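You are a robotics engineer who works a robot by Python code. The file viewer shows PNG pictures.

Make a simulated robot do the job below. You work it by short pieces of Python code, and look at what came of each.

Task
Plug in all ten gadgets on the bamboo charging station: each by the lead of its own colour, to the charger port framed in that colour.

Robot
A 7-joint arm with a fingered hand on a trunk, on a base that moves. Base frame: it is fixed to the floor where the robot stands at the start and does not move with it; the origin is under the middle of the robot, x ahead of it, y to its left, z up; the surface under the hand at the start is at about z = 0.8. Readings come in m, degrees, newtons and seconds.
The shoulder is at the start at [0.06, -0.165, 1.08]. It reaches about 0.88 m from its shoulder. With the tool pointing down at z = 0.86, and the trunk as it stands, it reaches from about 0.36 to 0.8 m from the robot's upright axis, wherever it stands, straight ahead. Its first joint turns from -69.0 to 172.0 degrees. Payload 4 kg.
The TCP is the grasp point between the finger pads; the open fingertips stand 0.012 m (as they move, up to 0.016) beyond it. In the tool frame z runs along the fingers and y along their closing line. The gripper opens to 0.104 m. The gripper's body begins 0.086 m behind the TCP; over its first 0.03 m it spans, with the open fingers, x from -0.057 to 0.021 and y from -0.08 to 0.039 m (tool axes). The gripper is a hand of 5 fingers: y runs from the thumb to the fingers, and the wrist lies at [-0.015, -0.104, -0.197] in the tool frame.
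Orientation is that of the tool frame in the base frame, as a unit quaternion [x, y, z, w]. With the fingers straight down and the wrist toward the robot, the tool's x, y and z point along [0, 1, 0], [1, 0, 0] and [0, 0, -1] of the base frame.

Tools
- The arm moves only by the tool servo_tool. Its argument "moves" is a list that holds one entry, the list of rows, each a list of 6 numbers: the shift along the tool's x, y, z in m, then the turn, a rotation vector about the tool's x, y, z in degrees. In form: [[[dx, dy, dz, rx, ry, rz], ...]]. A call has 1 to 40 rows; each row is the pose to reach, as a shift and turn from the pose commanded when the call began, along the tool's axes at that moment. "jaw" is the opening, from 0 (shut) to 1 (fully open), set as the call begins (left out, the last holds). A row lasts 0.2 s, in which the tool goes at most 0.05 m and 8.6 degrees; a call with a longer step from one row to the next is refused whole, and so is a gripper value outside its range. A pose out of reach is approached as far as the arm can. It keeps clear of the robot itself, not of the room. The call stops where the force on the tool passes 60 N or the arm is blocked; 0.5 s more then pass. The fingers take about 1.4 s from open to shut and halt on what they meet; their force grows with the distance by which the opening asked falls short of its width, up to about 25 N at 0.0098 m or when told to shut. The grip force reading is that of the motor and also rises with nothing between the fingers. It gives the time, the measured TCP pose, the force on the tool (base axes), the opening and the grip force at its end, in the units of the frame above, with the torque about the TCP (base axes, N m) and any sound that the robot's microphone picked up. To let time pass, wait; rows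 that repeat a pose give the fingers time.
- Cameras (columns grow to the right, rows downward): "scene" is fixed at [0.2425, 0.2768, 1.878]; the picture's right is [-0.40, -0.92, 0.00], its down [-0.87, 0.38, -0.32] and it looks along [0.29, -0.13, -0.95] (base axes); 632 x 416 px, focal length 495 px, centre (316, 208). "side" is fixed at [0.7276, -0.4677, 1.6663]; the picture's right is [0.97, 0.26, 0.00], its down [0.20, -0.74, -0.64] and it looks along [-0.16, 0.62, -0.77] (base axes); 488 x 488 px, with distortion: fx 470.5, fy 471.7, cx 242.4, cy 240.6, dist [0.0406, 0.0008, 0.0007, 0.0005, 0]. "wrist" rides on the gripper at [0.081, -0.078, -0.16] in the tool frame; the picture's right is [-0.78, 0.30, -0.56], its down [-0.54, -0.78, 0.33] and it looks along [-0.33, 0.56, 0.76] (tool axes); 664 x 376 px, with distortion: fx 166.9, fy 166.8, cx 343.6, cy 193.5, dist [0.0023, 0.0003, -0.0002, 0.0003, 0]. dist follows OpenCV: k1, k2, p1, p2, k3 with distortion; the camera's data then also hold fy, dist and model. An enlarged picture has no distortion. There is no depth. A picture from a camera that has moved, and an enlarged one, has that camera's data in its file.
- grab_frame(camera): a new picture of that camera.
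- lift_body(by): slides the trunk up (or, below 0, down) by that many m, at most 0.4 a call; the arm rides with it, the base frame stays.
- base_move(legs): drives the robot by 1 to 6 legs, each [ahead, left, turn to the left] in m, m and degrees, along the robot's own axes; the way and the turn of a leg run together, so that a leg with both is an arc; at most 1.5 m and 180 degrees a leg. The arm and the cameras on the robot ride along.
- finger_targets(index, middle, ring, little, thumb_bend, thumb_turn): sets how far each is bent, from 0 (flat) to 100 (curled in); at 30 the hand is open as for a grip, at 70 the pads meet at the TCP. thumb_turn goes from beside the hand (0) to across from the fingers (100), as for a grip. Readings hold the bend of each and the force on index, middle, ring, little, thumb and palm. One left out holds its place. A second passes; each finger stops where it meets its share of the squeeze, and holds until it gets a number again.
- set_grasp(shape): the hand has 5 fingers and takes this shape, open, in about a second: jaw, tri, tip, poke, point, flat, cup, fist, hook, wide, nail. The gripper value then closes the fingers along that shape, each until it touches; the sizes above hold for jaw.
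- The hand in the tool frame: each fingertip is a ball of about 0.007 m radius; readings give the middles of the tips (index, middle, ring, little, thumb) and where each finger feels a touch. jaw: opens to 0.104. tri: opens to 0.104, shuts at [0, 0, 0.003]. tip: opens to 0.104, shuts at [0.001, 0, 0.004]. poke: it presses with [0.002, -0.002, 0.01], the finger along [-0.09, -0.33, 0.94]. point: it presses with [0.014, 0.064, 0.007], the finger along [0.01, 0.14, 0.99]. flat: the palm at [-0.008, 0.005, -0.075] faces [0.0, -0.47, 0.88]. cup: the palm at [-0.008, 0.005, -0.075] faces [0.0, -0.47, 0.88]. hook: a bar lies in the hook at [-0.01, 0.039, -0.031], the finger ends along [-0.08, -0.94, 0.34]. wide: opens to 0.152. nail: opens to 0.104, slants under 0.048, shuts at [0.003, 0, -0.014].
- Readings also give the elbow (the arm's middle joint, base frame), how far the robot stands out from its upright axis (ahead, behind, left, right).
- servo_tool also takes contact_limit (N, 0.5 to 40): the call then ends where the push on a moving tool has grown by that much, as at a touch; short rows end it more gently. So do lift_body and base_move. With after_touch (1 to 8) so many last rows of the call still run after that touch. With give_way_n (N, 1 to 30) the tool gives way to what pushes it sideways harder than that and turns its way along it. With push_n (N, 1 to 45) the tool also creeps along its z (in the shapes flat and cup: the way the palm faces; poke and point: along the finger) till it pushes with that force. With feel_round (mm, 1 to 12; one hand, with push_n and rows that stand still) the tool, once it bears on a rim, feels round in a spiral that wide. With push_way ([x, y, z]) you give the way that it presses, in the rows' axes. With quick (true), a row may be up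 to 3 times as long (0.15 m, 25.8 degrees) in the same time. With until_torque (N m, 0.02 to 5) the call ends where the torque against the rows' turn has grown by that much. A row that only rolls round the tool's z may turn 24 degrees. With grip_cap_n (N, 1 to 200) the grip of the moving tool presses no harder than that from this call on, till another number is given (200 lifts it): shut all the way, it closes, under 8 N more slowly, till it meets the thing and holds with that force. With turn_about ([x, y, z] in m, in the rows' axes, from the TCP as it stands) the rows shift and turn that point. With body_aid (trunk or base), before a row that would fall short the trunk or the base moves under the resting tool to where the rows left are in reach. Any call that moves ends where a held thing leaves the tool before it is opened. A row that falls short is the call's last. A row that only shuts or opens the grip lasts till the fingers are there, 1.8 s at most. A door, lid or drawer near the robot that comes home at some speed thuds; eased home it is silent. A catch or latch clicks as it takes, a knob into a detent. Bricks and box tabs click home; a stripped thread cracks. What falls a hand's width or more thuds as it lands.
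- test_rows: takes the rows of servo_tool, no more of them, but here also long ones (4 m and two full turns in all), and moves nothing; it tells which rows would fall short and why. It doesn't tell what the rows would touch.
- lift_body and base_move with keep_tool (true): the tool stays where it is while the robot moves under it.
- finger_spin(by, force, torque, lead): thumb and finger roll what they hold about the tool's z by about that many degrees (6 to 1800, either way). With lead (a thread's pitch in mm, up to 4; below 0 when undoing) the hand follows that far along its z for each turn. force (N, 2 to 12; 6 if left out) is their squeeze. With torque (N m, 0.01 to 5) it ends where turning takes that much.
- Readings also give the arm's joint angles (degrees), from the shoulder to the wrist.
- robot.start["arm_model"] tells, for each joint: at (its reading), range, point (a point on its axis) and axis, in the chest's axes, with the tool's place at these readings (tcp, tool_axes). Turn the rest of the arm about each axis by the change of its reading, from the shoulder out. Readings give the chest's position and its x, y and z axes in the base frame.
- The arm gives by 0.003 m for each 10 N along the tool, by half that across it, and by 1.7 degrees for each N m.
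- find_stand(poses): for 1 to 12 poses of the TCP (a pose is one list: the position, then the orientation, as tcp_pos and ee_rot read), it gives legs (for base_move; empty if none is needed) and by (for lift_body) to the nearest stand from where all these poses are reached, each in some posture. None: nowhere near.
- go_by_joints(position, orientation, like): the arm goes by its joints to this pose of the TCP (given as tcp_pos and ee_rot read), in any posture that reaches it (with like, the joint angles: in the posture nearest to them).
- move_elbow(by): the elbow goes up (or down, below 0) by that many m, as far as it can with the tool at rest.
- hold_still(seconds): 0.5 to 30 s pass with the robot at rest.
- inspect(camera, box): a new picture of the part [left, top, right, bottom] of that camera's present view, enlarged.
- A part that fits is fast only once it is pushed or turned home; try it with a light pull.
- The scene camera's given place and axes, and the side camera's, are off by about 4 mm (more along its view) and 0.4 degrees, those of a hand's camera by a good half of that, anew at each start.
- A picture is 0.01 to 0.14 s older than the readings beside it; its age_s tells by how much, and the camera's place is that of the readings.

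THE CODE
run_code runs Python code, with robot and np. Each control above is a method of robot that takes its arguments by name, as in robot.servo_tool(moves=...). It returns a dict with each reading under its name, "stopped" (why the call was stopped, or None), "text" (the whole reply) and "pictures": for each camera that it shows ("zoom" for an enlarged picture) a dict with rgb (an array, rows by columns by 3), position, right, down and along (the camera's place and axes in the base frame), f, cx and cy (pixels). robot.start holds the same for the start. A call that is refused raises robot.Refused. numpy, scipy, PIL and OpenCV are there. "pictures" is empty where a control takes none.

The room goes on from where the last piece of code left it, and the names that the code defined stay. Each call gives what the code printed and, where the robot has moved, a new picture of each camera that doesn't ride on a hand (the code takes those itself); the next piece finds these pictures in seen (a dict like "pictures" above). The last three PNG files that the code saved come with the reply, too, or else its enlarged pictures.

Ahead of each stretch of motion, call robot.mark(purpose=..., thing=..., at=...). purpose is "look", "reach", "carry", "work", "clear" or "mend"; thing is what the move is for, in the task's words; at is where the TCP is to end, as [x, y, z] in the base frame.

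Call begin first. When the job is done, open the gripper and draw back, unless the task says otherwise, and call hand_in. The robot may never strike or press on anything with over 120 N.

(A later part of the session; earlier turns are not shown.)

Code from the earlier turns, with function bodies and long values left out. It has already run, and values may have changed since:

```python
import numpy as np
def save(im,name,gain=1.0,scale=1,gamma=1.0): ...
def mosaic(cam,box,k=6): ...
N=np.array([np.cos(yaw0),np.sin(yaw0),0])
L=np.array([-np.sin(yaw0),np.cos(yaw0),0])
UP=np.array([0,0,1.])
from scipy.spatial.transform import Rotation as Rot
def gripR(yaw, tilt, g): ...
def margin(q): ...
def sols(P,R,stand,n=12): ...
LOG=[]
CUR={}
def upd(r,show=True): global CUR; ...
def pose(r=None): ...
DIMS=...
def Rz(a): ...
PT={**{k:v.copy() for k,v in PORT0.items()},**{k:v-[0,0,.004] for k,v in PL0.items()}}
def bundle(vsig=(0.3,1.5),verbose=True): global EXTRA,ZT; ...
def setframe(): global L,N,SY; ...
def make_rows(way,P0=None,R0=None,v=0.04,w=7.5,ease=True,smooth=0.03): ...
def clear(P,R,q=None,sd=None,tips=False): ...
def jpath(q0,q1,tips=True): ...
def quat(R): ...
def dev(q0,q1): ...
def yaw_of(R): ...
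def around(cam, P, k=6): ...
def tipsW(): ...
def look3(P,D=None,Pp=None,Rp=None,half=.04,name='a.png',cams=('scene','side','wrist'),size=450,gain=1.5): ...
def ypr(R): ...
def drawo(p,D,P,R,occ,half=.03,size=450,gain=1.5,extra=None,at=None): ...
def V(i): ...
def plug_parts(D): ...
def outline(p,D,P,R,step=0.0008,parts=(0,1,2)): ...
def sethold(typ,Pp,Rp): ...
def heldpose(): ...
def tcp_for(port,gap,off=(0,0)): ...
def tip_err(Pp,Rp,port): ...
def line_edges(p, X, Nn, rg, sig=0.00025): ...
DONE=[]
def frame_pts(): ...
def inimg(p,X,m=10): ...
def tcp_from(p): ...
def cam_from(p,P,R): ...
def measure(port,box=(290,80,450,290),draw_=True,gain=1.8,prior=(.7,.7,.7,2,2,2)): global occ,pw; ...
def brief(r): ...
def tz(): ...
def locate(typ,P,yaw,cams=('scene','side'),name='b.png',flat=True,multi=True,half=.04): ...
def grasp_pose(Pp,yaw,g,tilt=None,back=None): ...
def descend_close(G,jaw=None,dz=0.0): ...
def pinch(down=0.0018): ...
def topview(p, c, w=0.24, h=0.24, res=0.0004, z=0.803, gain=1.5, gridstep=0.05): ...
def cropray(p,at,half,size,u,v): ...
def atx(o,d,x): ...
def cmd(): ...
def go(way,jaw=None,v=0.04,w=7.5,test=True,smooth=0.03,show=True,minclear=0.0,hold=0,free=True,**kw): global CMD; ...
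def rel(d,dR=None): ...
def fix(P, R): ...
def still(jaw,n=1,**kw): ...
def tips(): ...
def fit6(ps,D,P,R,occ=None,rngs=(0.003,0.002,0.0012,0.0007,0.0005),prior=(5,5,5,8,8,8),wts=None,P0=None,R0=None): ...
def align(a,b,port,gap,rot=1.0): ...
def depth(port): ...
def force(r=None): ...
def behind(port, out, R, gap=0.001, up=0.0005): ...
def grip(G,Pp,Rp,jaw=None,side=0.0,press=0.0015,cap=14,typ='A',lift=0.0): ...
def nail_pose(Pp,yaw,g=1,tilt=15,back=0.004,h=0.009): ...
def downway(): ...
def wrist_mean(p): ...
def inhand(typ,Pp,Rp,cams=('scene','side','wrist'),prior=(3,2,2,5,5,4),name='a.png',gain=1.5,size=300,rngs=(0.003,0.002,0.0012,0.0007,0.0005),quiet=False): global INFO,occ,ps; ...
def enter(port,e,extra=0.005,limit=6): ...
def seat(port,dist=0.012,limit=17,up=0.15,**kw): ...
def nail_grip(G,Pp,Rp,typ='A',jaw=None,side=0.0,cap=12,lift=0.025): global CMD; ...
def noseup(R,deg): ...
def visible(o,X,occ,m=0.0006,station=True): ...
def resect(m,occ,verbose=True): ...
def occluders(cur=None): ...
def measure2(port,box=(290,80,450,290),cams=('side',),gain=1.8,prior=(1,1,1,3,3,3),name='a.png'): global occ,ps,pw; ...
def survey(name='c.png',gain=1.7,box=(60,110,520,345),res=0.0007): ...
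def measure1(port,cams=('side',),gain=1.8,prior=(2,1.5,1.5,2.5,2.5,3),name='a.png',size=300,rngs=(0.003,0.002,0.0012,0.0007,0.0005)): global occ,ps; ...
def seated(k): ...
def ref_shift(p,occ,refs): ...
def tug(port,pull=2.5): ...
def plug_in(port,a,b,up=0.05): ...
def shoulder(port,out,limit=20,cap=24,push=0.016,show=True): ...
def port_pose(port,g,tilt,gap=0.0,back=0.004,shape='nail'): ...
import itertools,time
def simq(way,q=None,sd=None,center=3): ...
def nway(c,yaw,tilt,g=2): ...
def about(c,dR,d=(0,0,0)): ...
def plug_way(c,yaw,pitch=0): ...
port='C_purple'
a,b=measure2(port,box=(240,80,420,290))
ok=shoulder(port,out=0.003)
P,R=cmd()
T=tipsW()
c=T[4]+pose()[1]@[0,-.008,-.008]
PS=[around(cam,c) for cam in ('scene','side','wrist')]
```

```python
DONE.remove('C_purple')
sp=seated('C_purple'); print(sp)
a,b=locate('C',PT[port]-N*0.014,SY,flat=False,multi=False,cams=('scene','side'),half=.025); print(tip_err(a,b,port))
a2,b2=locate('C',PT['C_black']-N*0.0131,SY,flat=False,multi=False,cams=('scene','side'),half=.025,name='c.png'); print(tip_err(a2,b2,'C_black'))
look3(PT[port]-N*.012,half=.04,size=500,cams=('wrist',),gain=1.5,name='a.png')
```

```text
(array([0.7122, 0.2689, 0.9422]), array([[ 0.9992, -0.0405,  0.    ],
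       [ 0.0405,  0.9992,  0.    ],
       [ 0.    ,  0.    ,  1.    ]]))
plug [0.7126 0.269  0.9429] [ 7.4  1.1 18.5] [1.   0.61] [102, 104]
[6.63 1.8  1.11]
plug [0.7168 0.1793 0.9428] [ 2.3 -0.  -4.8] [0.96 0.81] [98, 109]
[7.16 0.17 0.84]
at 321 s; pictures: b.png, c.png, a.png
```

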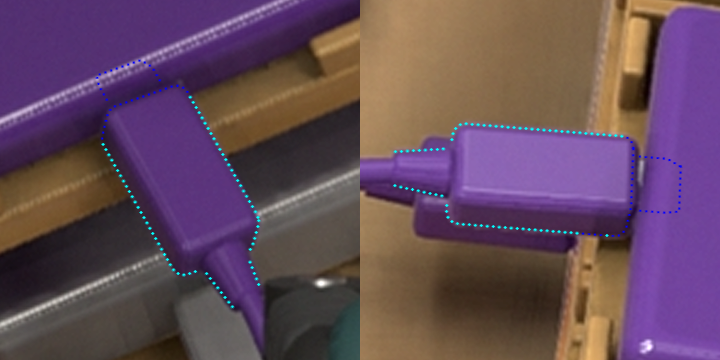

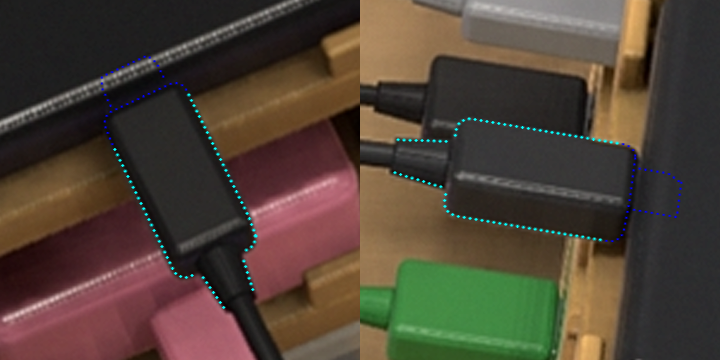

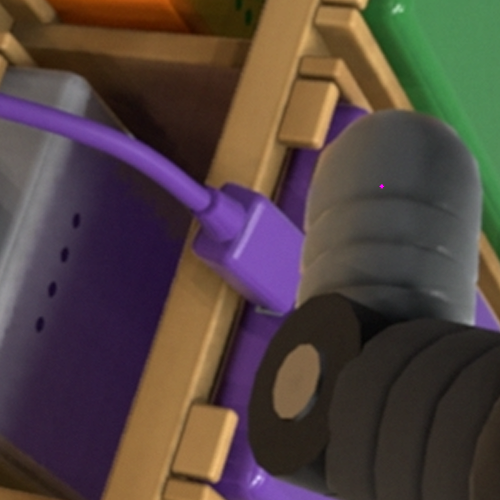

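```python
def ray_o(p,at,u,v,half,size):
    d=at-p['position']; dist=np.linalg.norm(d); d=d/dist
    ex=np.array(p['right'])-d*(d@np.array(p['right'])); ex/=np.linalg.norm(ex); ey=np.cross(d,ex); s=2*half/size
    X=at+ex*(u-size/2)*s+ey*(v-size/2)*s; w=X-p['position']; return np.array(p['position']),w/np.linalg.norm(w)
P,R=pose()
o1,d1=ray_o(PS[1],c,286,266,.035,450); o2,d2=ray_o(PS[2],c,165,296,.035,450)
# unknown t1,t2,h : o2+t2 d2 - (o1+t1 d1) = 2h x
x=np.linalg.solve(np.stack([-d1,d2,-2*R[:,0]],1),o1-o2); print(x)
print('discs',R.T@(o1+x[0]*d1-P),R.T@(o2+x[1]*d2-P),'tip',CUR['fingertips'][4])
Rpl=b.copy(); Rg=Rpl@gripR(0,40,2)
Rpl2=Rz(6)@Rot.from_euler('x',17,degrees=True).as_matrix(); Rg=Rpl2@gripR(0,40,2)
Gc=a+Rpl2@[-0.0075,0,0.0022]; G=(Gc-Rg@np.array([.003,-.0006,-.014]),Rg)
pre=(G[0]+Rpl2@[-0.006,0,0.016],Rg); print(G[0],clear(*G)[:3]); go([pre],test='only');
```

```text
[0.9429 0.1649 0.0095]
discs [-0.0104 -0.0387 -0.022 ] [ 0.0085 -0.0387 -0.022 ] tip [0.0033, -0.0165, -0.0151]
[0.7161 0.2719 0.9368] [(0.00814684723239245, 'station', 'thb1'), (0.08428099478636203, 'poster', 'wrist'), (0.09584771245492177, 'ledge', 'wrist')]
(0.01593124165100883, 'station', 'thb1') 5 every row is in reach
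at 323 s; pictures: scene, side
```

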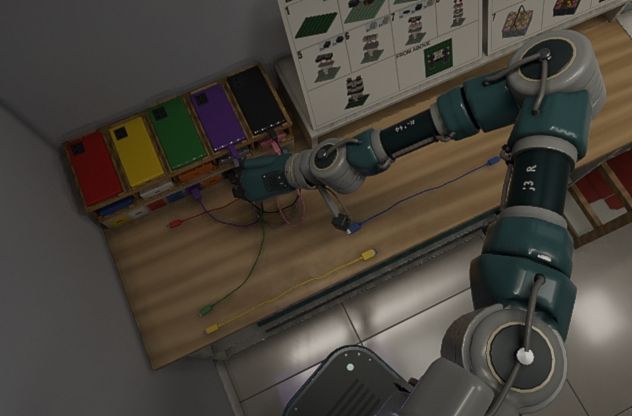

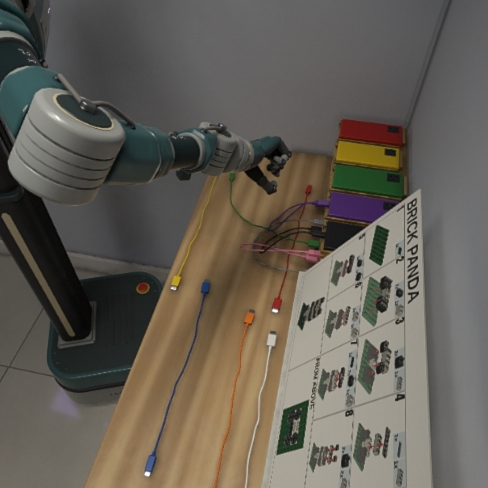

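```python
robot.mark(purpose='mend',thing='purple gadget plug that came unlatched',at=list(G[0]))
Pq,Rq=a.copy(),b.copy()
r=go([pre],jaw=0.2,v=0.03); tips()
print((tipsW()[[0,4]]-Pq)@Rpl2*1e3)
occ=occluders(); pw,x=resect(mosaic('wrist',[240,80,420,290],6),occ); Pv,Rv=tcp_from(pw)
print((np.array(CUR['fingertips'])[[0,4]]@Rv.T+Pv-Pq)@Rpl2*1e3)
look3(Pq,DIMS['C'],Pq,Rq,half=.03,size=400,cams=('side','wrist'),gain=1.8)
```

```text
t 324.4 stop None tcp [0.713, 0.2653, 0.9533] F [-0.6, -0.2, -0.4] w 0.0202 gf 0.1 ff [0.1, 0.1, 0.0, 0.0, 0.0, 0.1] q [ 38.  61. -67.  87. -28.   9.  48.]
  HEARD snap
   tips [0.002, 0.0182, -0.0138] [0.0018, -0.0186, -0.0158] touch None
[[-10.2719  17.6887  20.2789]
 [-11.5868 -19.1032  21.9848]]
resect [-0.48  0.15  0.13  0.85 -1.5   0.99] edges 344 good 0.79 ports 11
[[ -9.5363  18.1022  19.9324]
 [-10.9214 -18.6894  21.5862]]
at 324 s; pictures: scene, side, a.png
```

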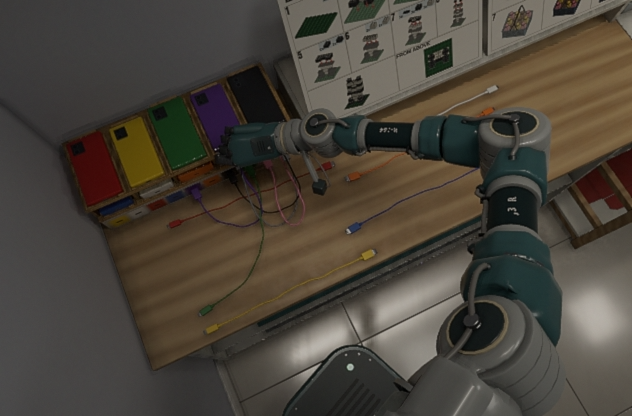

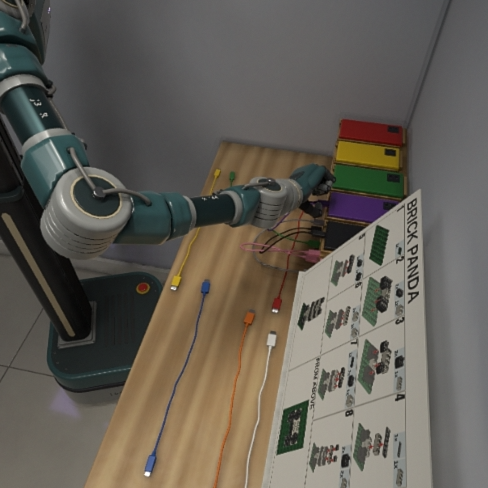

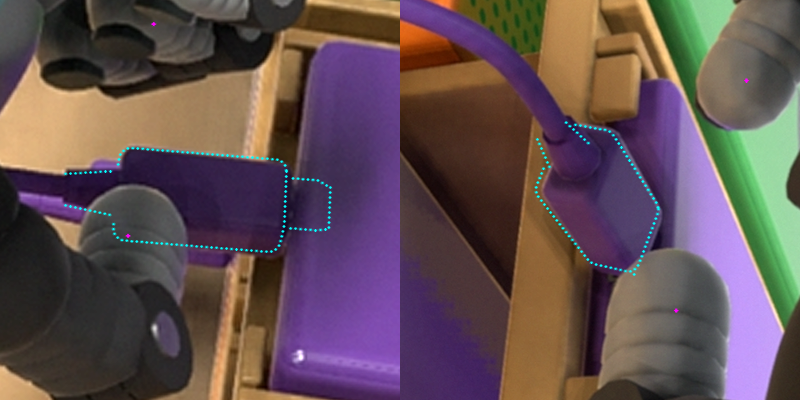

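```python
print([ (l['time'],l.get('heard')) for l in LOG if l.get('heard')])
occ=occluders(); D=DIMS['C']
ps=[pw,around('side',Pq)]
a,b,info=fit6(ps,D,Pq,Rq,occ,rngs=(0.002,0.0012,0.0007,0.0005),prior=(2,2,2,10,10,10)); print(tip_err(a,b,port),ypr(b),info['good'],info['n'],(a-seated(port)[0])*1e3)
save(np.hstack([drawo(p,None,a,b,occ,half=.022,size=500,gain=2.6) for p in ps]),'a.png')
print(r['text'][:900])
```

```text
[(38.7, 'snap'), (89.7, 'snap'), (123.3, 'snap'), (155.5, 'snap'), (187.5, 'snap'), (214.8, 'snap'), (248.4, 'snap'), (271.6, 'snap'), (311.8, 'snap'), (313.3, 'pop'), (324.4, 'snap')]
[7.1  0.47 0.95] [ 4.6  0.9 18.4] [0.79 0.84] [78, 76] [ 0.7258 -0.2634  0.6396]
time: 324.4
tcp_pos: [0.713, 0.2653, 0.9533]
ee_rot: [0.004, 0.931, 0.155, 0.331]
ft_force: [-0.6, -0.2, -0.4]
torque: [0.0, -0.02, -0.01]
width: 0.0202
grasp_force: 0.1
shape: nail
bend: [72.0, 93.0, 95.0, 96.0, 50.0, 100.0]
finger forces: [0.1, 0.1, 0.0, 0.0, 0.0, 0.1]
fingertips: [[0.002, 0.0182, -0.0138], [-0.0091, -0.0038, -0.0459], [-0.0244, -0.0073, -0.0549], [-0.0356, -0.0078, -0.0624], [0.0018, -0.0186, -0.0158]]
joint angles: [38.3, 60.6, -66.7, 87.1, -28.1, 9.3, 47.9]
elbow: [0.4141, -0.1022, 1.2139]
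joints allow a turn about the tool's z of: [110.0, -230.0]
trunk travel left (down, up): [-0.847, 0.063]
robot x, y, heading: [0.0586, 0.2287, 24.8]
stands out: [0.625, 0.24, 0.24, 0.528]
chest position: [0.0646, 0.2263, 1.3526]
chest axes: [[0.9065, 0.4221, -0.0021], [-0.4221, 0.9065, 0.0034], [0.0034, -0.0022, 1.0]]
heard: snap
at 324 s; pictures: a.png
```

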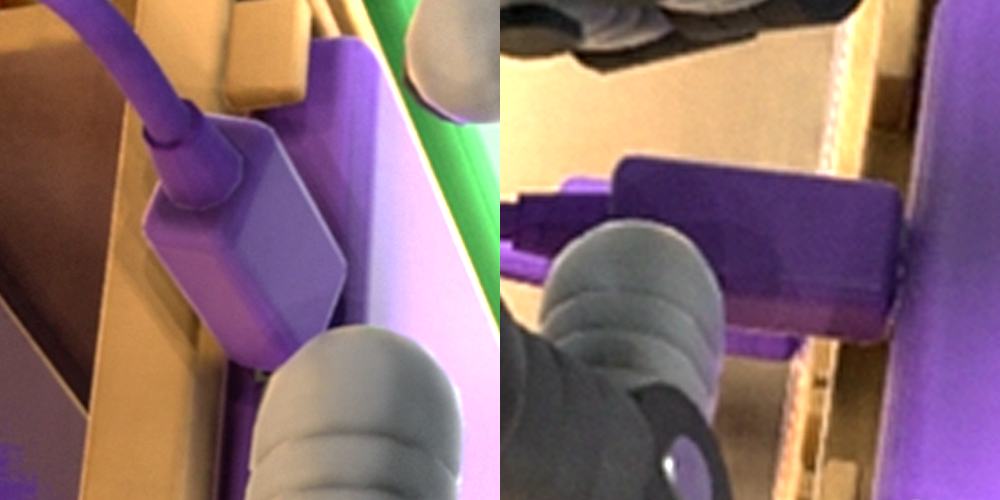

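```python
Pq,Rq=a.copy(),b.copy()
r=go([rel(Rpl2@[0.002,0.0003,-0.010]),rel(Rpl2@[0.0035,0.0003,-0.0182])],v=0.006,test=False,smooth=0,contact_limit=4,minclear=-0.01,free=False)
print((tipsW()[[0,4]]-Pq)@Rq*1e3)
r=still(0,grip_cap_n=14); tips(); print(force()); print((tipsW()[[0,4]]-Pq)@Rq*1e3)
sethold('C',Pq,Rq)
look3(Pq,DIMS['C'],Pq,Rq,half=.03,size=400,cams=('side','wrist'),gain=1.8)
```

```text
t 325.8 stop None tcp [0.7166, 0.2705, 0.9356] F [0.3, -0.7, 0.1] w 0.0202 gf 0.1 ff [0.1, 0.0, 0.1, 0.0, 0.1, 0.0] q [ 36.  58. -65.  84. -28.  10.  46.]
[[ -6.8667  17.3931   1.6582]
 [ -7.3867 -19.3712   4.1871]]
t 327.2 stop None tcp [0.716, 0.2722, 0.9353] F [0.2, 0.2, 2.0] w 0.0095 gf 14.2 ff [11.5, 0.0, 0.1, 0.1, 10.5, 0.0] q [ 36.  58. -64.  84. -28.  10.  46.]
   tips [0.004, 0.0108, -0.014] [0.0026, -0.0139, -0.0154] touch [[0.0044, 0.0069, -0.0102], [0.0022, -0.0063, -0.0125]]
[0.1 0.5 0.2]
[[ -8.8988  11.5052  -0.0989]
 [ -8.2996 -13.1365   2.4383]]
at 327 s; pictures: scene, side, a.png
```

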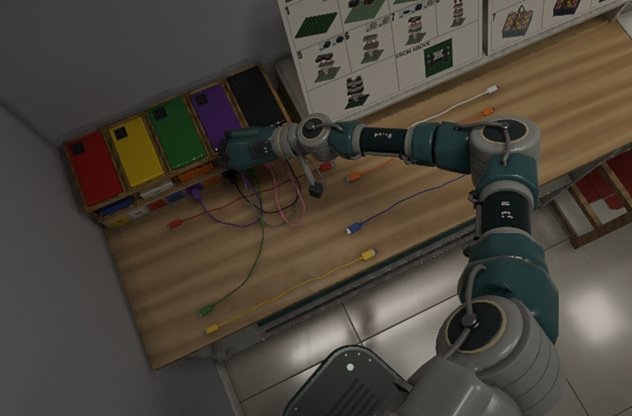

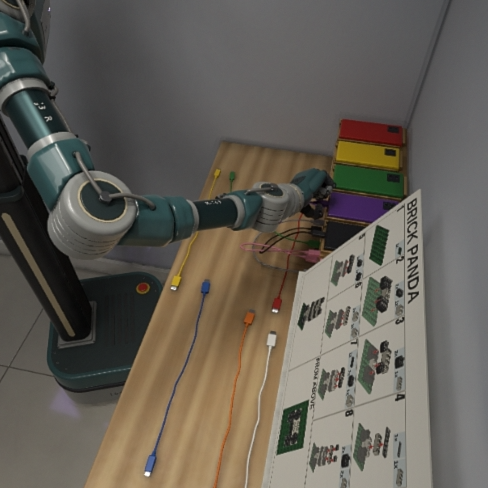

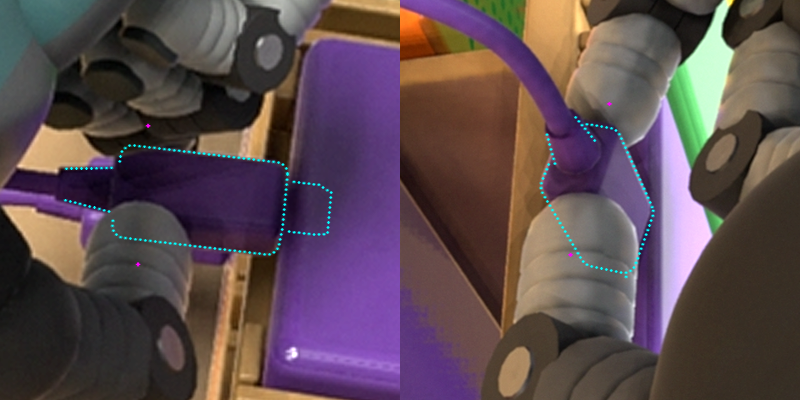

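```python
dR=Rot.from_rotvec(-N*15,degrees=True).as_matrix()
r=go([about(Pq,dR,N*0.002)],v=0.002,w=2.5,test=False,smooth=0,contact_limit=7,minclear=-0.01,free=False,jaw=0,grip_cap_n=24,hold=1); tips(); print(force(),r['torque'])
occ=occluders(); pw,x=resect(mosaic('wrist',[240,80,420,290],6),occ); ps=[pw,around('side',Pq)]
best=max((fit6(ps,D,Pq,Rz(SY)@Rot.from_euler('x',rr,degrees=True).as_matrix(),occ,rngs=(0.002,0.0012,0.0007,0.0005),prior=(2,2,2,8,8,8)) for rr in (2,10,18)),key=lambda z:z[2]['good'].mean()); a,b,info=best
print(tip_err(a,b,port),ypr(b),info['good'],info['n'])
save(np.hstack([drawo(p,D,a,b,occ,half=.025,size=450,gain=2.2) for p in ps]),'a.png')
```

```text
t 329.2 stop None tcp [0.7157, 0.2691, 0.9347] F [-6.5, 0.8, 0.2] w 0.0065 gf 24.6 ff [22.4, 0.0, 0.0, 0.1, 20.4, 0.0] q [  76.   56. -117.   88.  -27.   -5.   60.]
   tips [0.0041, 0.0092, -0.0122] [0.0021, -0.0128, -0.0147] touch [[0.0001, 0.0045, -0.0097], [0.0005, -0.0085, -0.009]]
[-6.5  1.1  0.2] [-0.02, -0.03, -0.04]
resect [-0.41 -0.21  1.23  1.25 -0.98  0.59] edges 374 good 0.79 ports 9
[ 6.88 -2.63  2.24] [-0.2  5.5 -4.1] [0.93 0.91] [43, 46]
at 329 s; pictures: scene, side, a.png
```

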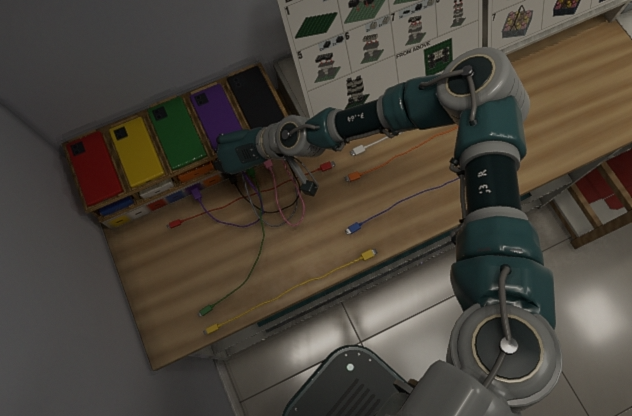

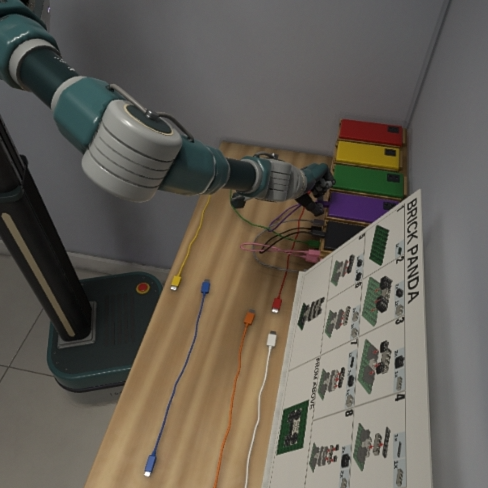

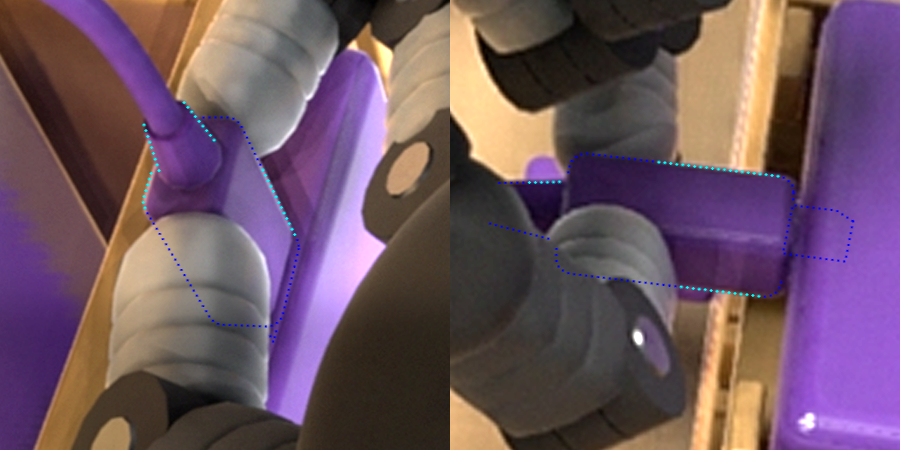

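```python
P1=pose()[0]
r=go([rel(-N*0.0045+L*0.0006)],v=0.0012,hold=2,test=False,minclear=-0.012,free=False); print(force(),np.round(Rz(SY).T@(pose()[0]-P1)*1e3,1)); tips()
look3(Pq,half=.025,size=400,cams=('side',),gain=2.2)
```

```text
t 330.9 stop None tcp [0.7142, 0.2691, 0.934] F [2.0, 0.0, 0.4] w 0.0061 gf 24.2 ff [20.4, 0.1, 0.0, 0.0, 20.5, 0.0] q [  77.   56. -118.   89.  -26.   -6.   59.]
[1.8 0.5 0. ] [-1.5  0.1 -0.7]
   tips [0.0041, 0.0092, -0.0122] [0.0021, -0.0128, -0.0147] touch [[0.0002, 0.0051, -0.0088], [-0.0003, -0.008, -0.0089]]
at 331 s; pictures: scene, side, a.png
```

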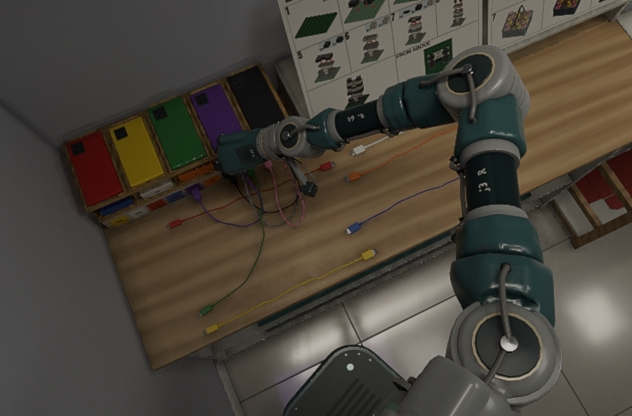

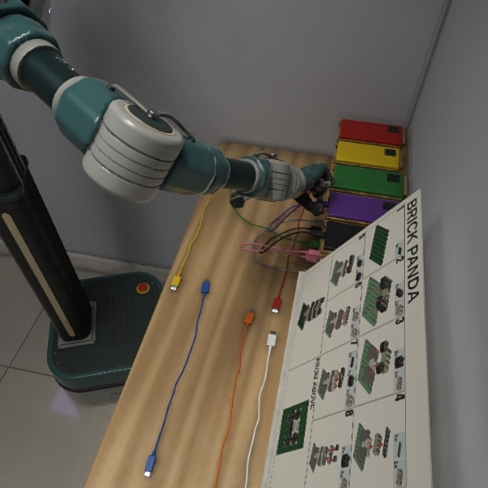

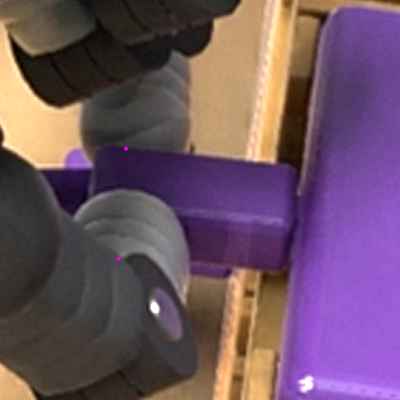

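```python
DONE.append('C_purple')
for l in LOG:
    if l.get('shape')=='tip' and l['tcp_pos'][2]<0.87 and l['width']<0.04:
        P,R=pose(l); T=np.array(l['fingertips'])[[0,4]]; Tw=T@R.T+P
        tilt=np.degrees(np.arccos(-R[2,2])); g=1 if R[2,0]>0 else 2
        print(l['time'],'g',g,'tilt',round(tilt),'roll',round(np.degrees(np.arcsin(R[2,1])),1),'w',l['width'],'gf',l['grasp_force'],'ff',l['finger forces'][0],l['finger forces'][4],'Fz',l['ft_force'][2],'I',np.round(T[0]*1e3,1),'T',np.round(T[1]*1e3,1),'z',np.round((Tw[:,2]-.8)*1e3,1),'touch',[None if l['touch'][i] is None else np.round(np.array(l['touch'][i])*1e3,1).tolist() for i in (0,4)] if l.get('touch') else None)
```

```text
10. ] touch None
27.2 g 2 tilt 45 roll 0.2 w 0.0263 gf 0.3 ff 4.5 1.4 Fz 4.1 I [ 1.3 15.1  3.4] T [ -0.2 -14.4   1. ] z [7.1 9.8] touch [[3.6, 14.4, 8.7], [1.5, -10.2, 3.4]]
28.2 g 2 tilt 45 roll 0.4 w 0.0183 gf 24.5 ff 22.1 19.2 Fz 2.8 I [ 1.5 13.6  3.4] T [ -1.1 -12.1   1.1] z [ 7.1 10.4] touch [[0.8, 10.2, 3.4], [-0.7, -8.1, 1.1]]
29.7 g 2 tilt 45 roll 0.0 w 0.0194 gf 11.2 ff 8.3 8.3 Fz 0.5 I [ 1.5 13.6  3.4] T [  0.2 -14.    1.7] z [35.8 38. ] touch [[1.8, 7.9, 4.3], [0.7, -8.8, 2.8]]
33.0 g 2 tilt 46 roll -0.2 w 0.0168 gf 10.7 ff 8.5 8.5 Fz -0.3 I [ 1.5 13.6  3.4] T [  0.2 -14.    1.7] z [30.7 32.9] touch [[1.0, 9.8, 3.0], [-0.3, -8.2, 1.0]]
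34.3 g 2 tilt 46 roll -0.3 w 0.0168 gf 11.3 ff 8.5 8.4 Fz -0.7 I [ 1.5 13.6  3.4] T [  0.2 -14.    1.7] z [30.7 32.9] touch [[2.0, 9.3, 3.2], [0.4, -7.9, 2.3]]
36.5 g 2 tilt 46 roll -0.2 w 0.0155 gf 24.8 ff 22.5 23.1 Fz -0.3 I [ 1.3 11.9  2.8] T [  1.6 -13.2   1.9] z [32.4 32.9] touch [[0.5, 8.3, 2.7], [1.1, -8.4, 1.6]]
38.7 g 2 tilt 46 roll -0.2 w 0.0157 gf 25.1 ff 23.1 24.5 Fz 2.2 I [ 1.3 11.9  2.8] T [  1.6 -13.2   1.9] z [31.3 31.8] touch [[1.6, 9.2, 3.6], [0.7, -8.6, 1.5]]
40.8 g 2 tilt 46 roll -0.5 w 0.0148 gf 25.2 ff 20.3 21.7 Fz -0.7 I [ 1.3 11.9  2.8] T [ -2.4 -13.    1.5] z [31.8 35.6] touch [[1.0, 7.3, 2.4], [-1.0, -9.9, 1.4]]
42.3 g 2 tilt 46 roll -0.4 w 0.0304 gf 0.0 ff 0.1 0.1 Fz 0.4 I [ 0.2 21.6  4.5] T [  0.4 -23.1   3.2] z [31.6 32.6] touch None
47.6 g 1 tilt 30 roll -0.3 w 0.0308 gf 0.1 ff 0.1 0.0 Fz -0.4 I [ 0.2 21.6  4.5] T [  0.4 -23.1   3.2] z [18.4 19.9] touch None
49.4 g 1 tilt 30 roll 0.2 w 0.0202 gf 3.1 ff 0.3 0.7 Fz 0.8 I [ 0.8 16.3  2.8] T [ -0.1 -14.1   2.3] z [9.8 9.7] touch [None, [-1.1, -7.0, 4.0]]
50.8 g 1 tilt 30 roll 0.4 w 0.0162 gf 15.8 ff 11.8 12.4 Fz 4.0 I [ 1.5 13.4  3.8] T [  1.  -12.    2.3] z [11.2 12. ] touch [[-0.1, 8.9, 4.4], [-1.1, -7.2, 4.4]]
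52.5 g 1 tilt 30 roll 0.2 w 0.0123 gf 10.9 ff 5.7 5.5 Fz 0.1 I [1.3 9.3 1.8] T [-0.6 -7.4  1.2] z [45.1 44.6] touch [[-4.0, 9.0, 10.2], [-6.0, -8.5, 9.2]]
53.6 g 1 tilt 30 roll 0.2 w 0.0132 gf 11.1 ff 6.1 5.9 Fz 0.1 I [1.8 9.8 2.1] T [-0.6 -7.4  1.2] z [17.6 17.1] touch [[-3.3, 8.1, 8.7], [-5.1, -7.4, 8.3]]
55.0 g 1 tilt 30 roll 0.2 w 0.029 gf 0.1 ff 0.0 0.0 Fz 0.6 I [ 0.1 21.3  4.1] T [  0.  -21.5   2.4] z [15.4 16.6] touch None
56.9 g 1 tilt 30 roll -0.1 w 0.0246 gf 0.8 ff 2.2 6.4 Fz 9.2 I [ 1.  15.6  3.4] T [  2.4 -18.6   2.4] z [ 9.4 11.1] touch [[-4.0, 16.2, 10.0], [-3.3, -20.0, 10.9]]
58.2 g 1 tilt 30 roll -0.0 w 0.0174 gf 24.8 ff 23.6 23.2 Fz 7.5 I [ 0.8 11.4  1.3] T [  2.2 -12.8   2.7] z [10.7 10.2] touch [[-0.3, 8.1, 3.0], [0.9, -8.3, 2.7]]
60.4 g 1 tilt 30 roll -0.4 w 0.0 gf 7.4 ff 0.1 0.1 Fz 1.2 I [0.9 5.7 5.6] T [ 0.1 -8.   3.3] z [49.1 50.8] touch None
66.1 g 1 tilt 30 roll 0.1 w 0.0256 gf 0.2 ff 0.0 0.1 Fz 1.0 I [ 1.  12.7  1.7] T [  1.  -15.4   2. ] z [22.8 22.5] touch None
67.5 g 1 tilt 30 roll 0.0 w 0.0263 gf 0.0 ff 1.0 5.3 Fz 6.9 I [-0.3 17.9  3.4] T [ -0.1 -21.    2.6] z [ 9.5 10.3] touch [[-5.5, 20.5, 10.7], [-4.8, -22.9, 11.5]]
68.2 g 1 tilt 30 roll 0.1 w 0.0113 gf 3.0 ff 1.7 7.5 Fz 6.9 I [ 0.6 13.9  6.2] T [  1.1 -16.8   4.4] z [7.8 9.5] touch [[0.5, 8.7, 5.4], [-2.2, -16.4, 11.1]]
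69.8 g 1 tilt 30 roll 0.1 w 0.0134 gf 2.7 ff 2.9 2.8 Fz 0.4 I [ 1.4 13.7  3.2] T [  1.4 -15.5   2.6] z [31.5 31.9] touch [[0.7, 8.3, 2.9], [1.8, -10.1, 4.2]]
72.7 g 1 tilt 34 roll 4.7 w 0.012 gf 4.2 ff 3.8 3.9 Fz -0.4 I [ 1.  13.3  4.1] T [  1.4 -15.5   2.6] z [33.5 32.7] touch [[1.2, 7.0, 3.6], [2.1, -10.3, 2.9]]
74.1 g 1 tilt 31 roll 4.1 w 0.0136 gf 4.1 ff 4.0 3.9 Fz 0.6 I [ 1.  13.3  4.1] T [  3.4 -16.2   2.6] z [32.3 32.7] touch [[1.8, 6.7, 4.4], [2.3, -10.0, 2.9]]
74.9 g 1 tilt 31 roll 6.4 w 0.0131 gf 7.2 ff 6.4 6.4 Fz -0.3 I [ 1.  13.3  4.1] T [  1.8 -14.6   2.8] z [31.6 30.1] touch [[1.2, 7.9, 4.8], [1.9, -8.7, 2.5]]
76.7 g 1 tilt 30 roll 6.4 w 0.0132 gf 16.2 ff 13.2 12.5 Fz -0.4 I [ 2.8 12.6  4.7] T [  1.3 -14.3   2. ] z [32.7 31.3] touch [[2.1, 8.6, 3.8], [1.3, -9.3, 3.0]]
79.0 g 1 tilt 30 roll 6.2 w 0.0096 gf 24.9 ff 24.4 25.3 Fz 4.1 I [ 0.7 12.8  4.3] T [ -1.  -11.8   1.8] z [31.7 30.4] touch [[0.1, 9.6, 4.0], [-1.0, -8.2, 3.1]]
80.2 g 1 tilt 30 roll 6.1 w 0.0096 gf 25.1 ff 24.1 26.5 Fz 1.2 I [ 0.7 12.8  4.3] T [ -3.6 -12.3   1.6] z [32.6 30.1] touch [[-0.1, 8.8, 3.6], [-3.9, -6.6, 2.3]]
81.7 g 1 tilt 31 roll 6.1 w 0.0099 gf 11.2 ff 10.9 11.1 Fz 0.7 I [ 0.9 12.3  3.3] T [ -0.7 -14.6   3.2] z [34.  30.4] touch [[-0.5, 7.7, 3.9], [0.9, -8.6, 2.1]]
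83.2 g 1 tilt 30 roll 6.2 w 0.0236 gf 0.1 ff 0.0 0.1 Fz 0.2 I [-0.2 19.4  4. ] T [  0.4 -19.    3.5] z [33.6 30.2] touch None
84.6 g 1 tilt 30 roll 6.1 w 0.0236 gf 0.2 ff 0.0 0.1 Fz -0.1 I [-0.2 19.4  4. ] T [  0.4 -19.    3.5] z [29.  25.7] touch None
86.4 g 1 tilt 31 roll 6.2 w 0.0018 gf 8.0 ff 5.4 4.5 Fz 0.2 I [1.2 9.2 3.3] T [-0.4 -6.6  2.9] z [29.1 27. ] touch [[1.7, 3.4, 4.3], [1.5, -1.0, 3.0]]
89.7 g 1 tilt 30 roll 6.6 w 0.0017 gf 11.7 ff 17.3 9.2 Fz 1.1 I [2.9 9.7 3.9] T [-1.6 -6.4  1.9] z [30.6 28.3] touch [[4.5, 6.4, 5.3], [-0.4, 0.6, 2.3]]
91.0 g 1 tilt 31 roll 6.3 w 0.0019 gf 12.3 ff 9.9 7.0 Fz -0.6 I [5.  9.  3.4] T [-0.3 -5.8  1.9] z [33.1 30.2] touch [[3.6, 5.7, 4.4], [1.9, -1.0, 2.6]]
92.4 g 1 tilt 30 roll 6.3 w 0.0252 gf 0.0 ff 0.1 0.0 Fz -1.2 I [ 0.  21.   4.4] T [ -0.6 -21.1   3.2] z [31.8 27.9] touch None
96.0 g 1 tilt 30 roll 0.5 w 0.0252 gf 0.0 ff 0.0 0.0 Fz 0.0 I [ 0.  21.   4.4] T [ -0.6 -21.1   3.2] z [19.2 19.5] touch None
97.1 g 1 tilt 30 roll 0.6 w 0.0243 gf 0.0 ff 0.1 4.6 Fz 3.9 I [ 0.  20.1  4.3] T [  0.3 -21.4   4. ] z [9.2 9.2] touch [None, [-4.8, -22.3, 11.5]]
98.5 g 1 tilt 30 roll 0.7 w 0.0106 gf 14.2 ff 14.8 15.9 Fz 4.2 I [ 3.4 10.2  3.4] T [  1.3 -15.2   3.7] z [11.3  9.7] touch [[1.7, 5.9, 3.7], [0.7, -10.7, 4.8]]
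100.2 g 1 tilt 30 roll 0.6 w 0.0043 gf 6.0 ff 3.7 2.3 Fz -0.4 I [2.  3.2 2.9] T [-0.1 -7.9  2.1] z [38.9 38.5] touch [[-1.6, 1.9, 9.5], [-1.0, -3.8, 5.0]]
102.0 g 1 tilt 30 roll 0.6 w 0.0031 gf 9.3 ff 8.7 5.5 Fz 0.5 I [2.8 2.8 2.5] T [ 0.7 -5.5  1.2] z [23.1 23.1] touch [[-1.4, 3.4, 9.2], [-0.1, -2.2, 4.7]]
103.7 g 1 tilt 30 roll 0.6 w 0.0324 gf 0.1 ff 0.1 0.0 Fz 0.0 I [ 0.4 23.1  4.2] T [ -0.8 -23.6   2.9] z [20.6 20.7] touch None
105.4 g 1 tilt 10 roll -0.0 w 0.0321 gf 0.1 ff 0.0 0.1 Fz 0.2 I [ 0.4 23.1  4.2] T [ -0.8 -23.6   2.9] z [43.3 44.4] touch None
171.6 g 2 tilt 45 roll -0.1 w 0.0254 gf 0.1 ff 0.0 0.0 Fz 0.0 I [ 0.2 19.8  3.7] T [  0.5 -20.5   3.6] z [19.9 19.8] touch None
173.4 g 2 tilt 45 roll 0.0 w 0.0285 gf 5.4 ff 4.0 1.3 Fz 4.7 I [ 0.2 19.8  3.7] T [ -1.5 -21.7   3.7] z [7.9 9. ] touch [[2.1, 21.3, 12.1], [2.9, -25.6, 11.7]]
174.6 g 2 tilt 45 roll 0.4 w 0.025 gf 0.3 ff 10.2 1.4 Fz 12.0 I [ 0.  19.4  4.2] T [ -1.4 -17.8   2. ] z [7.6 9.9] touch [[2.9, 20.3, 11.7], [2.5, -20.7, 11.7]]
175.9 g 2 tilt 45 roll 0.8 w 0.0202 gf 10.0 ff 15.0 5.2 Fz 11.3 I [ 0.  16.3  3.4] T [ -0.2 -10.9   1. ] z [7.8 9.3] touch [[2.1, 15.9, 8.8], [-0.5, -5.1, 1.9]]
177.5 g 2 tilt 45 roll 0.0 w 0.019 gf 4.2 ff 2.7 2.7 Fz 0.4 I [-0.2 15.6  3. ] T [ -0.4 -14.8   1.6] z [29.4 30.5] touch [[-0.2, 9.1, 3.4], [0.1, -7.8, 1.8]]
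182.3 g 2 tilt 46 roll 0.3 w 0.0141 gf 4.5 ff 3.4 3.3 Fz 0.8 I [-0.2 15.6  3. ] T [ -0.9 -12.5   2.9] z [33.1 33.5] touch [[-0.4, 10.2, 3.8], [0.2, -6.9, 2.9]]
183.3 g 2 tilt 44 roll 0.3 w 0.0141 gf 4.4 ff 3.3 3.4 Fz -0.1 I [-0.2 15.6  3. ] T [ -0.9 -12.5   2.9] z [34.1 34.5] touch [[0.0, 10.1, 4.1], [-0.7, -6.6, 3.0]]
185.3 g 2 tilt 44 roll 0.3 w 0.0153 gf 10.0 ff 7.7 7.6 Fz 0.5 I [ 1.1 14.   3.3] T [ -0.9 -11.7   1.3] z [31.9 34.6] touch [[0.8, 9.7, 3.9], [-0.2, -6.4, 1.7]]
187.5 g 2 tilt 44 roll 0.1 w 0.0131 gf 24.8 ff 24.0 24.4 Fz 2.8 I [ 1.1 14.1  3.7] T [  1.7 -10.9   2.1] z [31.7 32.4] touch [[1.0, 9.7, 3.6], [0.9, -6.8, 2.5]]
189.2 g 2 tilt 44 roll 0.1 w 0.0122 gf 25.0 ff 19.9 19.7 Fz -1.5 I [ 2.4 14.5  4.1] T [ -0.9 -10.7   2.6] z [31.4 34.7] touch [[1.9, 10.4, 3.7], [0.8, -6.8, 3.2]]
190.8 g 2 tilt 44 roll 0.2 w 0.0228 gf 0.1 ff 0.0 0.1 Fz 0.0 I [ 0.9 19.7  4.3] T [ -0.1 -17.5   3.5] z [32.3 33.4] touch None
at 331 s; pictures: none, as the robot has not moved
```

```python
jobs={'orA_pick':nail_pose(np.array([.612,.032,ZT]),90,1,20),'orA_port':port_pose('A_orange',1,20,back=.008),
'orC_pick':nail_pose(np.array([.55,.04,ZT]),-85,2,50),'orC_port':port_pose('C_orange',2,50),
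'grC_pick':nail_pose(np.array([.45,.42,ZT]),50,1,20),'grC_port':port_pose('C_green',1,20),
'blA_pick':nail_pose(np.array([.50,.085,ZT]),95,1,20),'blA_port':port_pose('A_blue',1,20),
'yeA_pick':nail_pose(np.array([.431,.082,ZT]),-88,2,50),'yeA_port':port_pose('A_yellow',2,50),
'whA_pick':nail_pose(np.array([.666,-.006,ZT]),92,1,15),'redC_port':port_pose('C_red',2,40),
'C_pick':nail_pose(np.array([.46,.25,ZT]),-130,2,48)}
t0=time.time()
print(list(jobs))
for h,cz in itertools.product((25,37,48),(1.25,1.30,1.35)):
    sd=(0.0635,0.2248,h,cz); row=[]
    for k,(P,R) in jobs.items():
        S=sols(P,R,sd,n=5); row.append(round(margin(S[0])) if S else -1)
    print(h,cz,row)
print(time.time()-t0)
```

```text
['orA_pick', 'orA_port', 'orC_pick', 'orC_port', 'grC_pick', 'grC_port', 'blA_pick', 'blA_port', 'yeA_pick', 'yeA_port', 'whA_pick', 'redC_port', 'C_pick']
25 1.25 [43, 24, 30, 50, 13, 17, 25, 4, 22, 32, 55, 43, -1]
25 1.3 [44, 29, 36, 57, 17, 20, 17, -1, 27, 29, 63, 40, 9]
25 1.35 [54, 25, 35, 61, 16, 6, 34, -1, 29, 24, 69, 36, 3]
37 1.25 [38, 23, 28, 44, 18, 16, 24, 23, 19, 45, 6, 58, 9]
37 1.3 [36, 28, 31, 50, 18, 19, 31, 28, 25, 40, 47, 54, 10]
37 1.35 [42, 33, 32, 59, 18, 9, 34, -1, 32, 41, 55, 53, 8]
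48 1.25 [42, 22, 16, 39, 18, 14, 25, 22, 17, 60, 47, 52, 9]
48 1.3 [45, 13, 19, 46, 20, 9, 16, 27, 26, 53, 55, 57, 8]
48 1.35 [48, 33, 29, 54, 19, 22, 39, 32, 24, 54, 42, 63, 10]
12.572136640548706
at 331 s; pictures: none, as the robot has not moved
```

```python
Po,Ro=locate('A',[.612,.032,0],90,name='b.png'); yaw=yaw_of(Ro)
G=nail_pose(Po,yaw,1,20,back=0.008); pre=(G[0]+UP*0.014,G[1])
P,R=cmd()
W=[(P-N*0.012+UP*0.022,R),(P-N*0.07+UP*0.06-L*0.03,R),(np.array([.60,.10,.96]),gripR(135-90+90,-10,1) if False else Rot.from_rotvec(0.6*Rot.from_matrix(G[1]@R.T).as_rotvec()).as_matrix()@R),(G[0]+UP*0.06,G[1]),pre]
q=simq(W)
W2=[nway([.56,.07,.86],95,20,1),nway([.50,.16,.88],85,20,1),nway([.51,.28,.88],55,20,1),nway([.58,.335,.85],15,20,1),port_pose('A_orange',1,20,gap=.015,back=.008),port_pose('A_orange',1,20,back=.008)]
q=simq(W2,q=q)
rows,PP,RR=make_rows(W+W2,*cmd(),v=0.08,w=14,smooth=0.0); print(len(rows)); print(robot.test_rows(moves=[rows[:40]])['text'][:500])
```

```text
plug [0.61   0.0326 0.8049] [86.6 -0.5  0.5] [0.8  0.76] [190, 186]
   5 [0.63 0.19 0.98] [  79.   78. -119.  114.  -10.  -16.   56.] 0.0
   11 [0.6  0.1  0.96] [  55.   89. -100.  115.  -17.  -21.   98.] 0.0
   17 [0.61 0.03 0.85] [ 33.  80. -89.  94. -23. -18. 146.] 0.0
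   19 [0.61 0.03 0.81] [ 23.  74. -79.  87. -30. -17. 150.] 0.0
  worst (0.022, 'table', 'thb1', 19)
   5 [0.5  0.18 0.87] [ 17.  67. -74. 119. -11. -58. 130.] 0.0
   11 [0.55 0.31 0.85] [  17.   25.  -54.   98.  -11. -100.  134.] 0.0
   17 [0.69 0.34 0.82] [ 40.  -3. -30.  36. -21. -89. 145.] 0.0
   18 [0.7  0.34 0.82] [ 43.  -4. -28.  29. -22. -86. 146.] 0.0
  worst (0.015, 'station', 'thb1', 18)
21
every row is in reach
fingertips at the last pose, as now bent (base frame): [[0.702, 0.325, 0.833], [0.674, 0.337, 0.872], [0.657, 0.338, 0.872], [0.643, 0.338, 0.873], [0.699, 0.348, 0.834]]
at 331 s; pictures: scene, side, b.png
```

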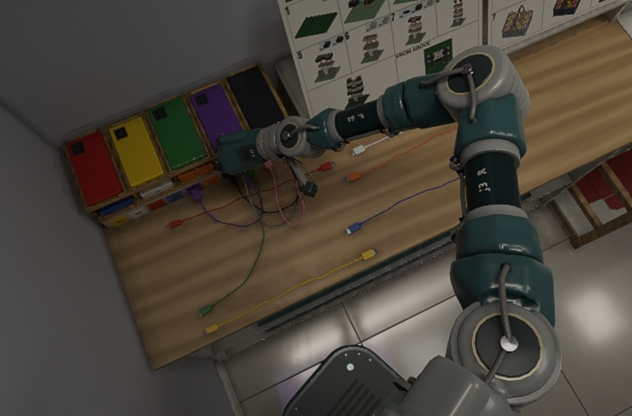

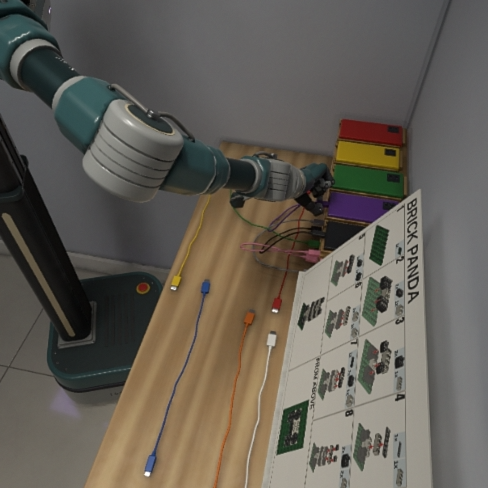

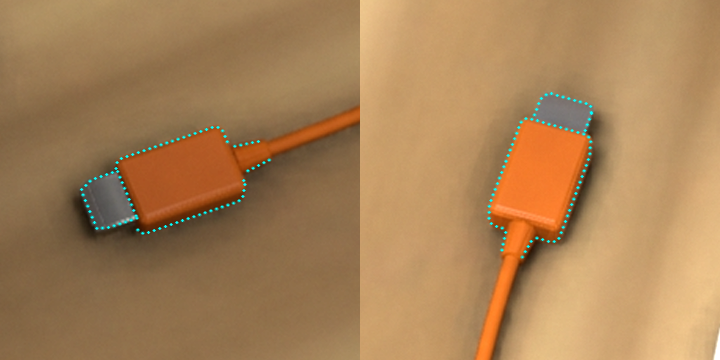

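```python
robot.mark(purpose='clear',thing='purple lead',at=[0.64,0.24,0.99])
r=still(0.2)
robot.mark(purpose='reach',thing='orange lead, charger plug',at=list(G[0]))
W=W[:3]+[(G[0]+UP*0.066,G[1])]
r=go(W,jaw=0.25,v=0.04)
r=upd(robot.lift_body(by=-0.05)); CMD=None; print(r.get('heard'))
print((tipsW()[[0,4]]-Po)@Ro*1e3, np.round((pose()[0]-G[0])*1e3,1))
look3(Po,DIMS['A'],Po,Ro,half=.035,size=360)
a2,b2=locate('C',PT['C_purple']-N*0.0131,SY,flat=False,multi=False,cams=('scene','side'),half=.025,name='c.png'); print(tip_err(a2,b2,'C_purple'))
```

```text
t 332.5 stop None tcp [0.7132, 0.2704, 0.9345] F [0.0, -0.3, -1.5] w 0.0212 gf 0.0 ff [0.1, 0.0, 0.0, 0.1, 0.0, 0.1] q [  77.   56. -118.   89.  -26.   -6.   59.]
t 336.8 stop None tcp [0.6114, 0.0269, 0.8619] F [-0.2, 0.2, -0.1] w 0.0252 gf 0.1 ff [0.1, 0.0, 0.0, 0.0, 0.0, 0.0] q [  59.   82. -116.   98.  -24.  -20.  151.]
t 338.0 stop None tcp [0.6118, 0.0265, 0.8098] F [-0.6, 0.2, 0.3] w 0.0252 gf 0.1 ff [0.0, 0.1, 0.0, 0.1, 0.1, 0.1] q [  58.   81. -116.   97.  -26.  -20.  153.]
None
[[ -9.398  -22.1898  17.8481]
 [ -9.1039  18.9277  19.322 ]] [ 2.1 -1.3 15.3]
plug [0.7118 0.268  0.9416] [4.  1.1 3.8] [0.94 0.56] [109, 108]
[ 5.87 -0.36 -0.23]
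at 338 s; pictures: scene, side, a.png, c.png
```

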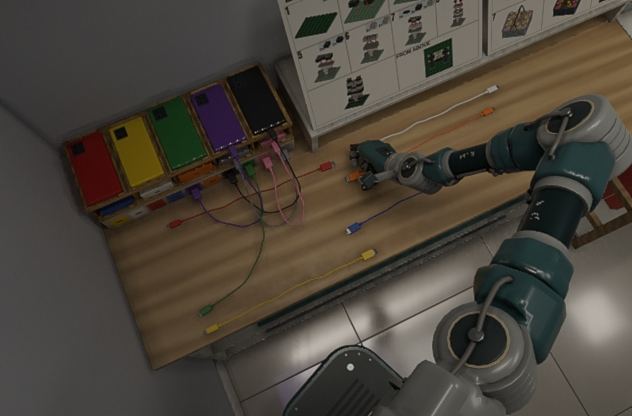

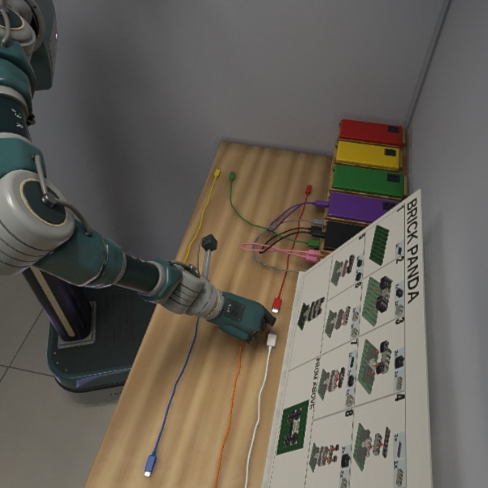

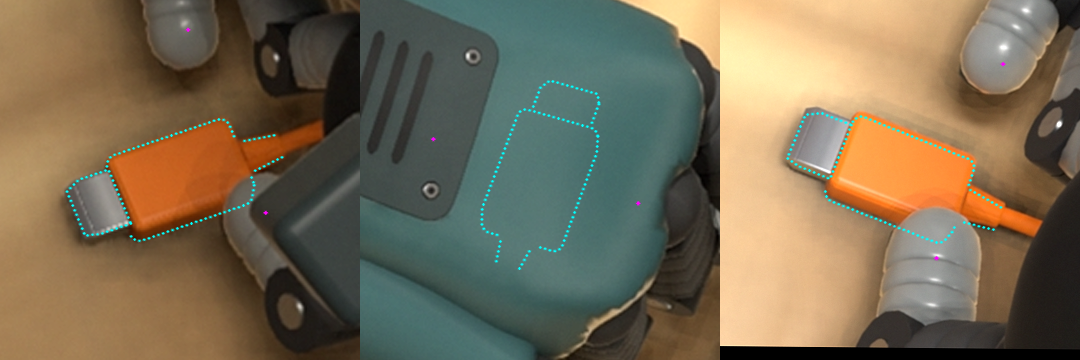

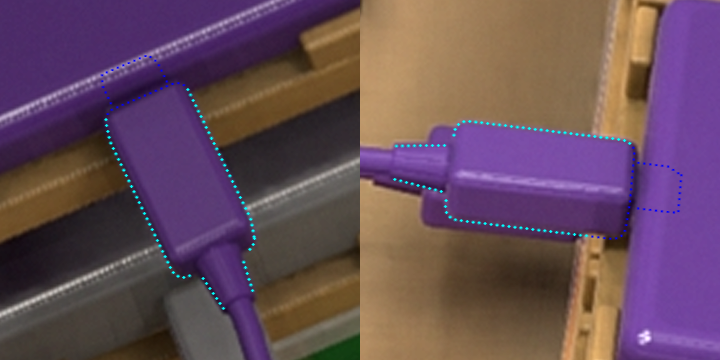

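```python
nail_grip(G,Po,Ro,'A',side=0.0005)
a,b=inhand('A',*heldpose(),cams=('scene','wrist'),size=400); print((tipsW()[[0,4]]-a)@b*1e3)
```

```text
t 340.3 stop stopped in row 7: the force on the tool changed by as much as was asked; the commanded pose now lies on the row's line, as far along as the tool got tcp [0.6095, 0.028, 0.7934] F [-0.7, 0.1, 1.5] w 0.0264 gf 0.1 ff [0.4, 0.0, 0.0, 0.1, 0.9, 0.1] q [  55.   79. -114.   94.  -30.  -21.  158.]
   off [-0.2  0.2 -1.1]
   z -1.1 [0.8, -1.0, 4.3] [0.3, 0.0, 0.1, 0.1, 3.3, 0.1]
t 342.0 stop None tcp [0.6104, 0.0286, 0.7928] F [0.0, 1.0, 1.0] w 0.0145 gf 12.2 ff [1.7, 0.0, 0.1, 0.0, 3.0, 0.0] q [  55.   79. -114.   94.  -30.  -21.  158.]
   tips [0.0029, 0.0131, -0.0139] [0.0034, -0.016, -0.015] touch [[0.002, 0.0088, -0.0128], [0.0013, -0.0154, -0.0113]]
t 343.3 stop None tcp [0.6079, 0.0278, 0.8171] F [0.9, -0.4, 0.1] w 0.0135 gf 4.6 ff [3.9, 0.0, 0.0, 0.0, 3.9, 0.0] q [  59.   82. -115.   98.  -23.  -20.  149.]
   tips [0.0029, 0.0131, -0.0139] [0.0026, -0.015, -0.0162] touch [[0.0033, 0.0081, -0.014], [0.0029, -0.0088, -0.0147]]
held [0.6076 0.0327 0.8308] [89.2 -1.4  0.3] good [0.81 0.98] [148, 143] sd [0.38 0.26 1.05 1.56 1.32 0.56] sh [-0.44 -0.28 -0.11] moved [ 0.9 -0.9  1.1]
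[[ -7.5594 -13.3153   0.2496]
 [ -7.2841  14.8135   2.1691]]
at 343 s; pictures: scene, side, a.png
```

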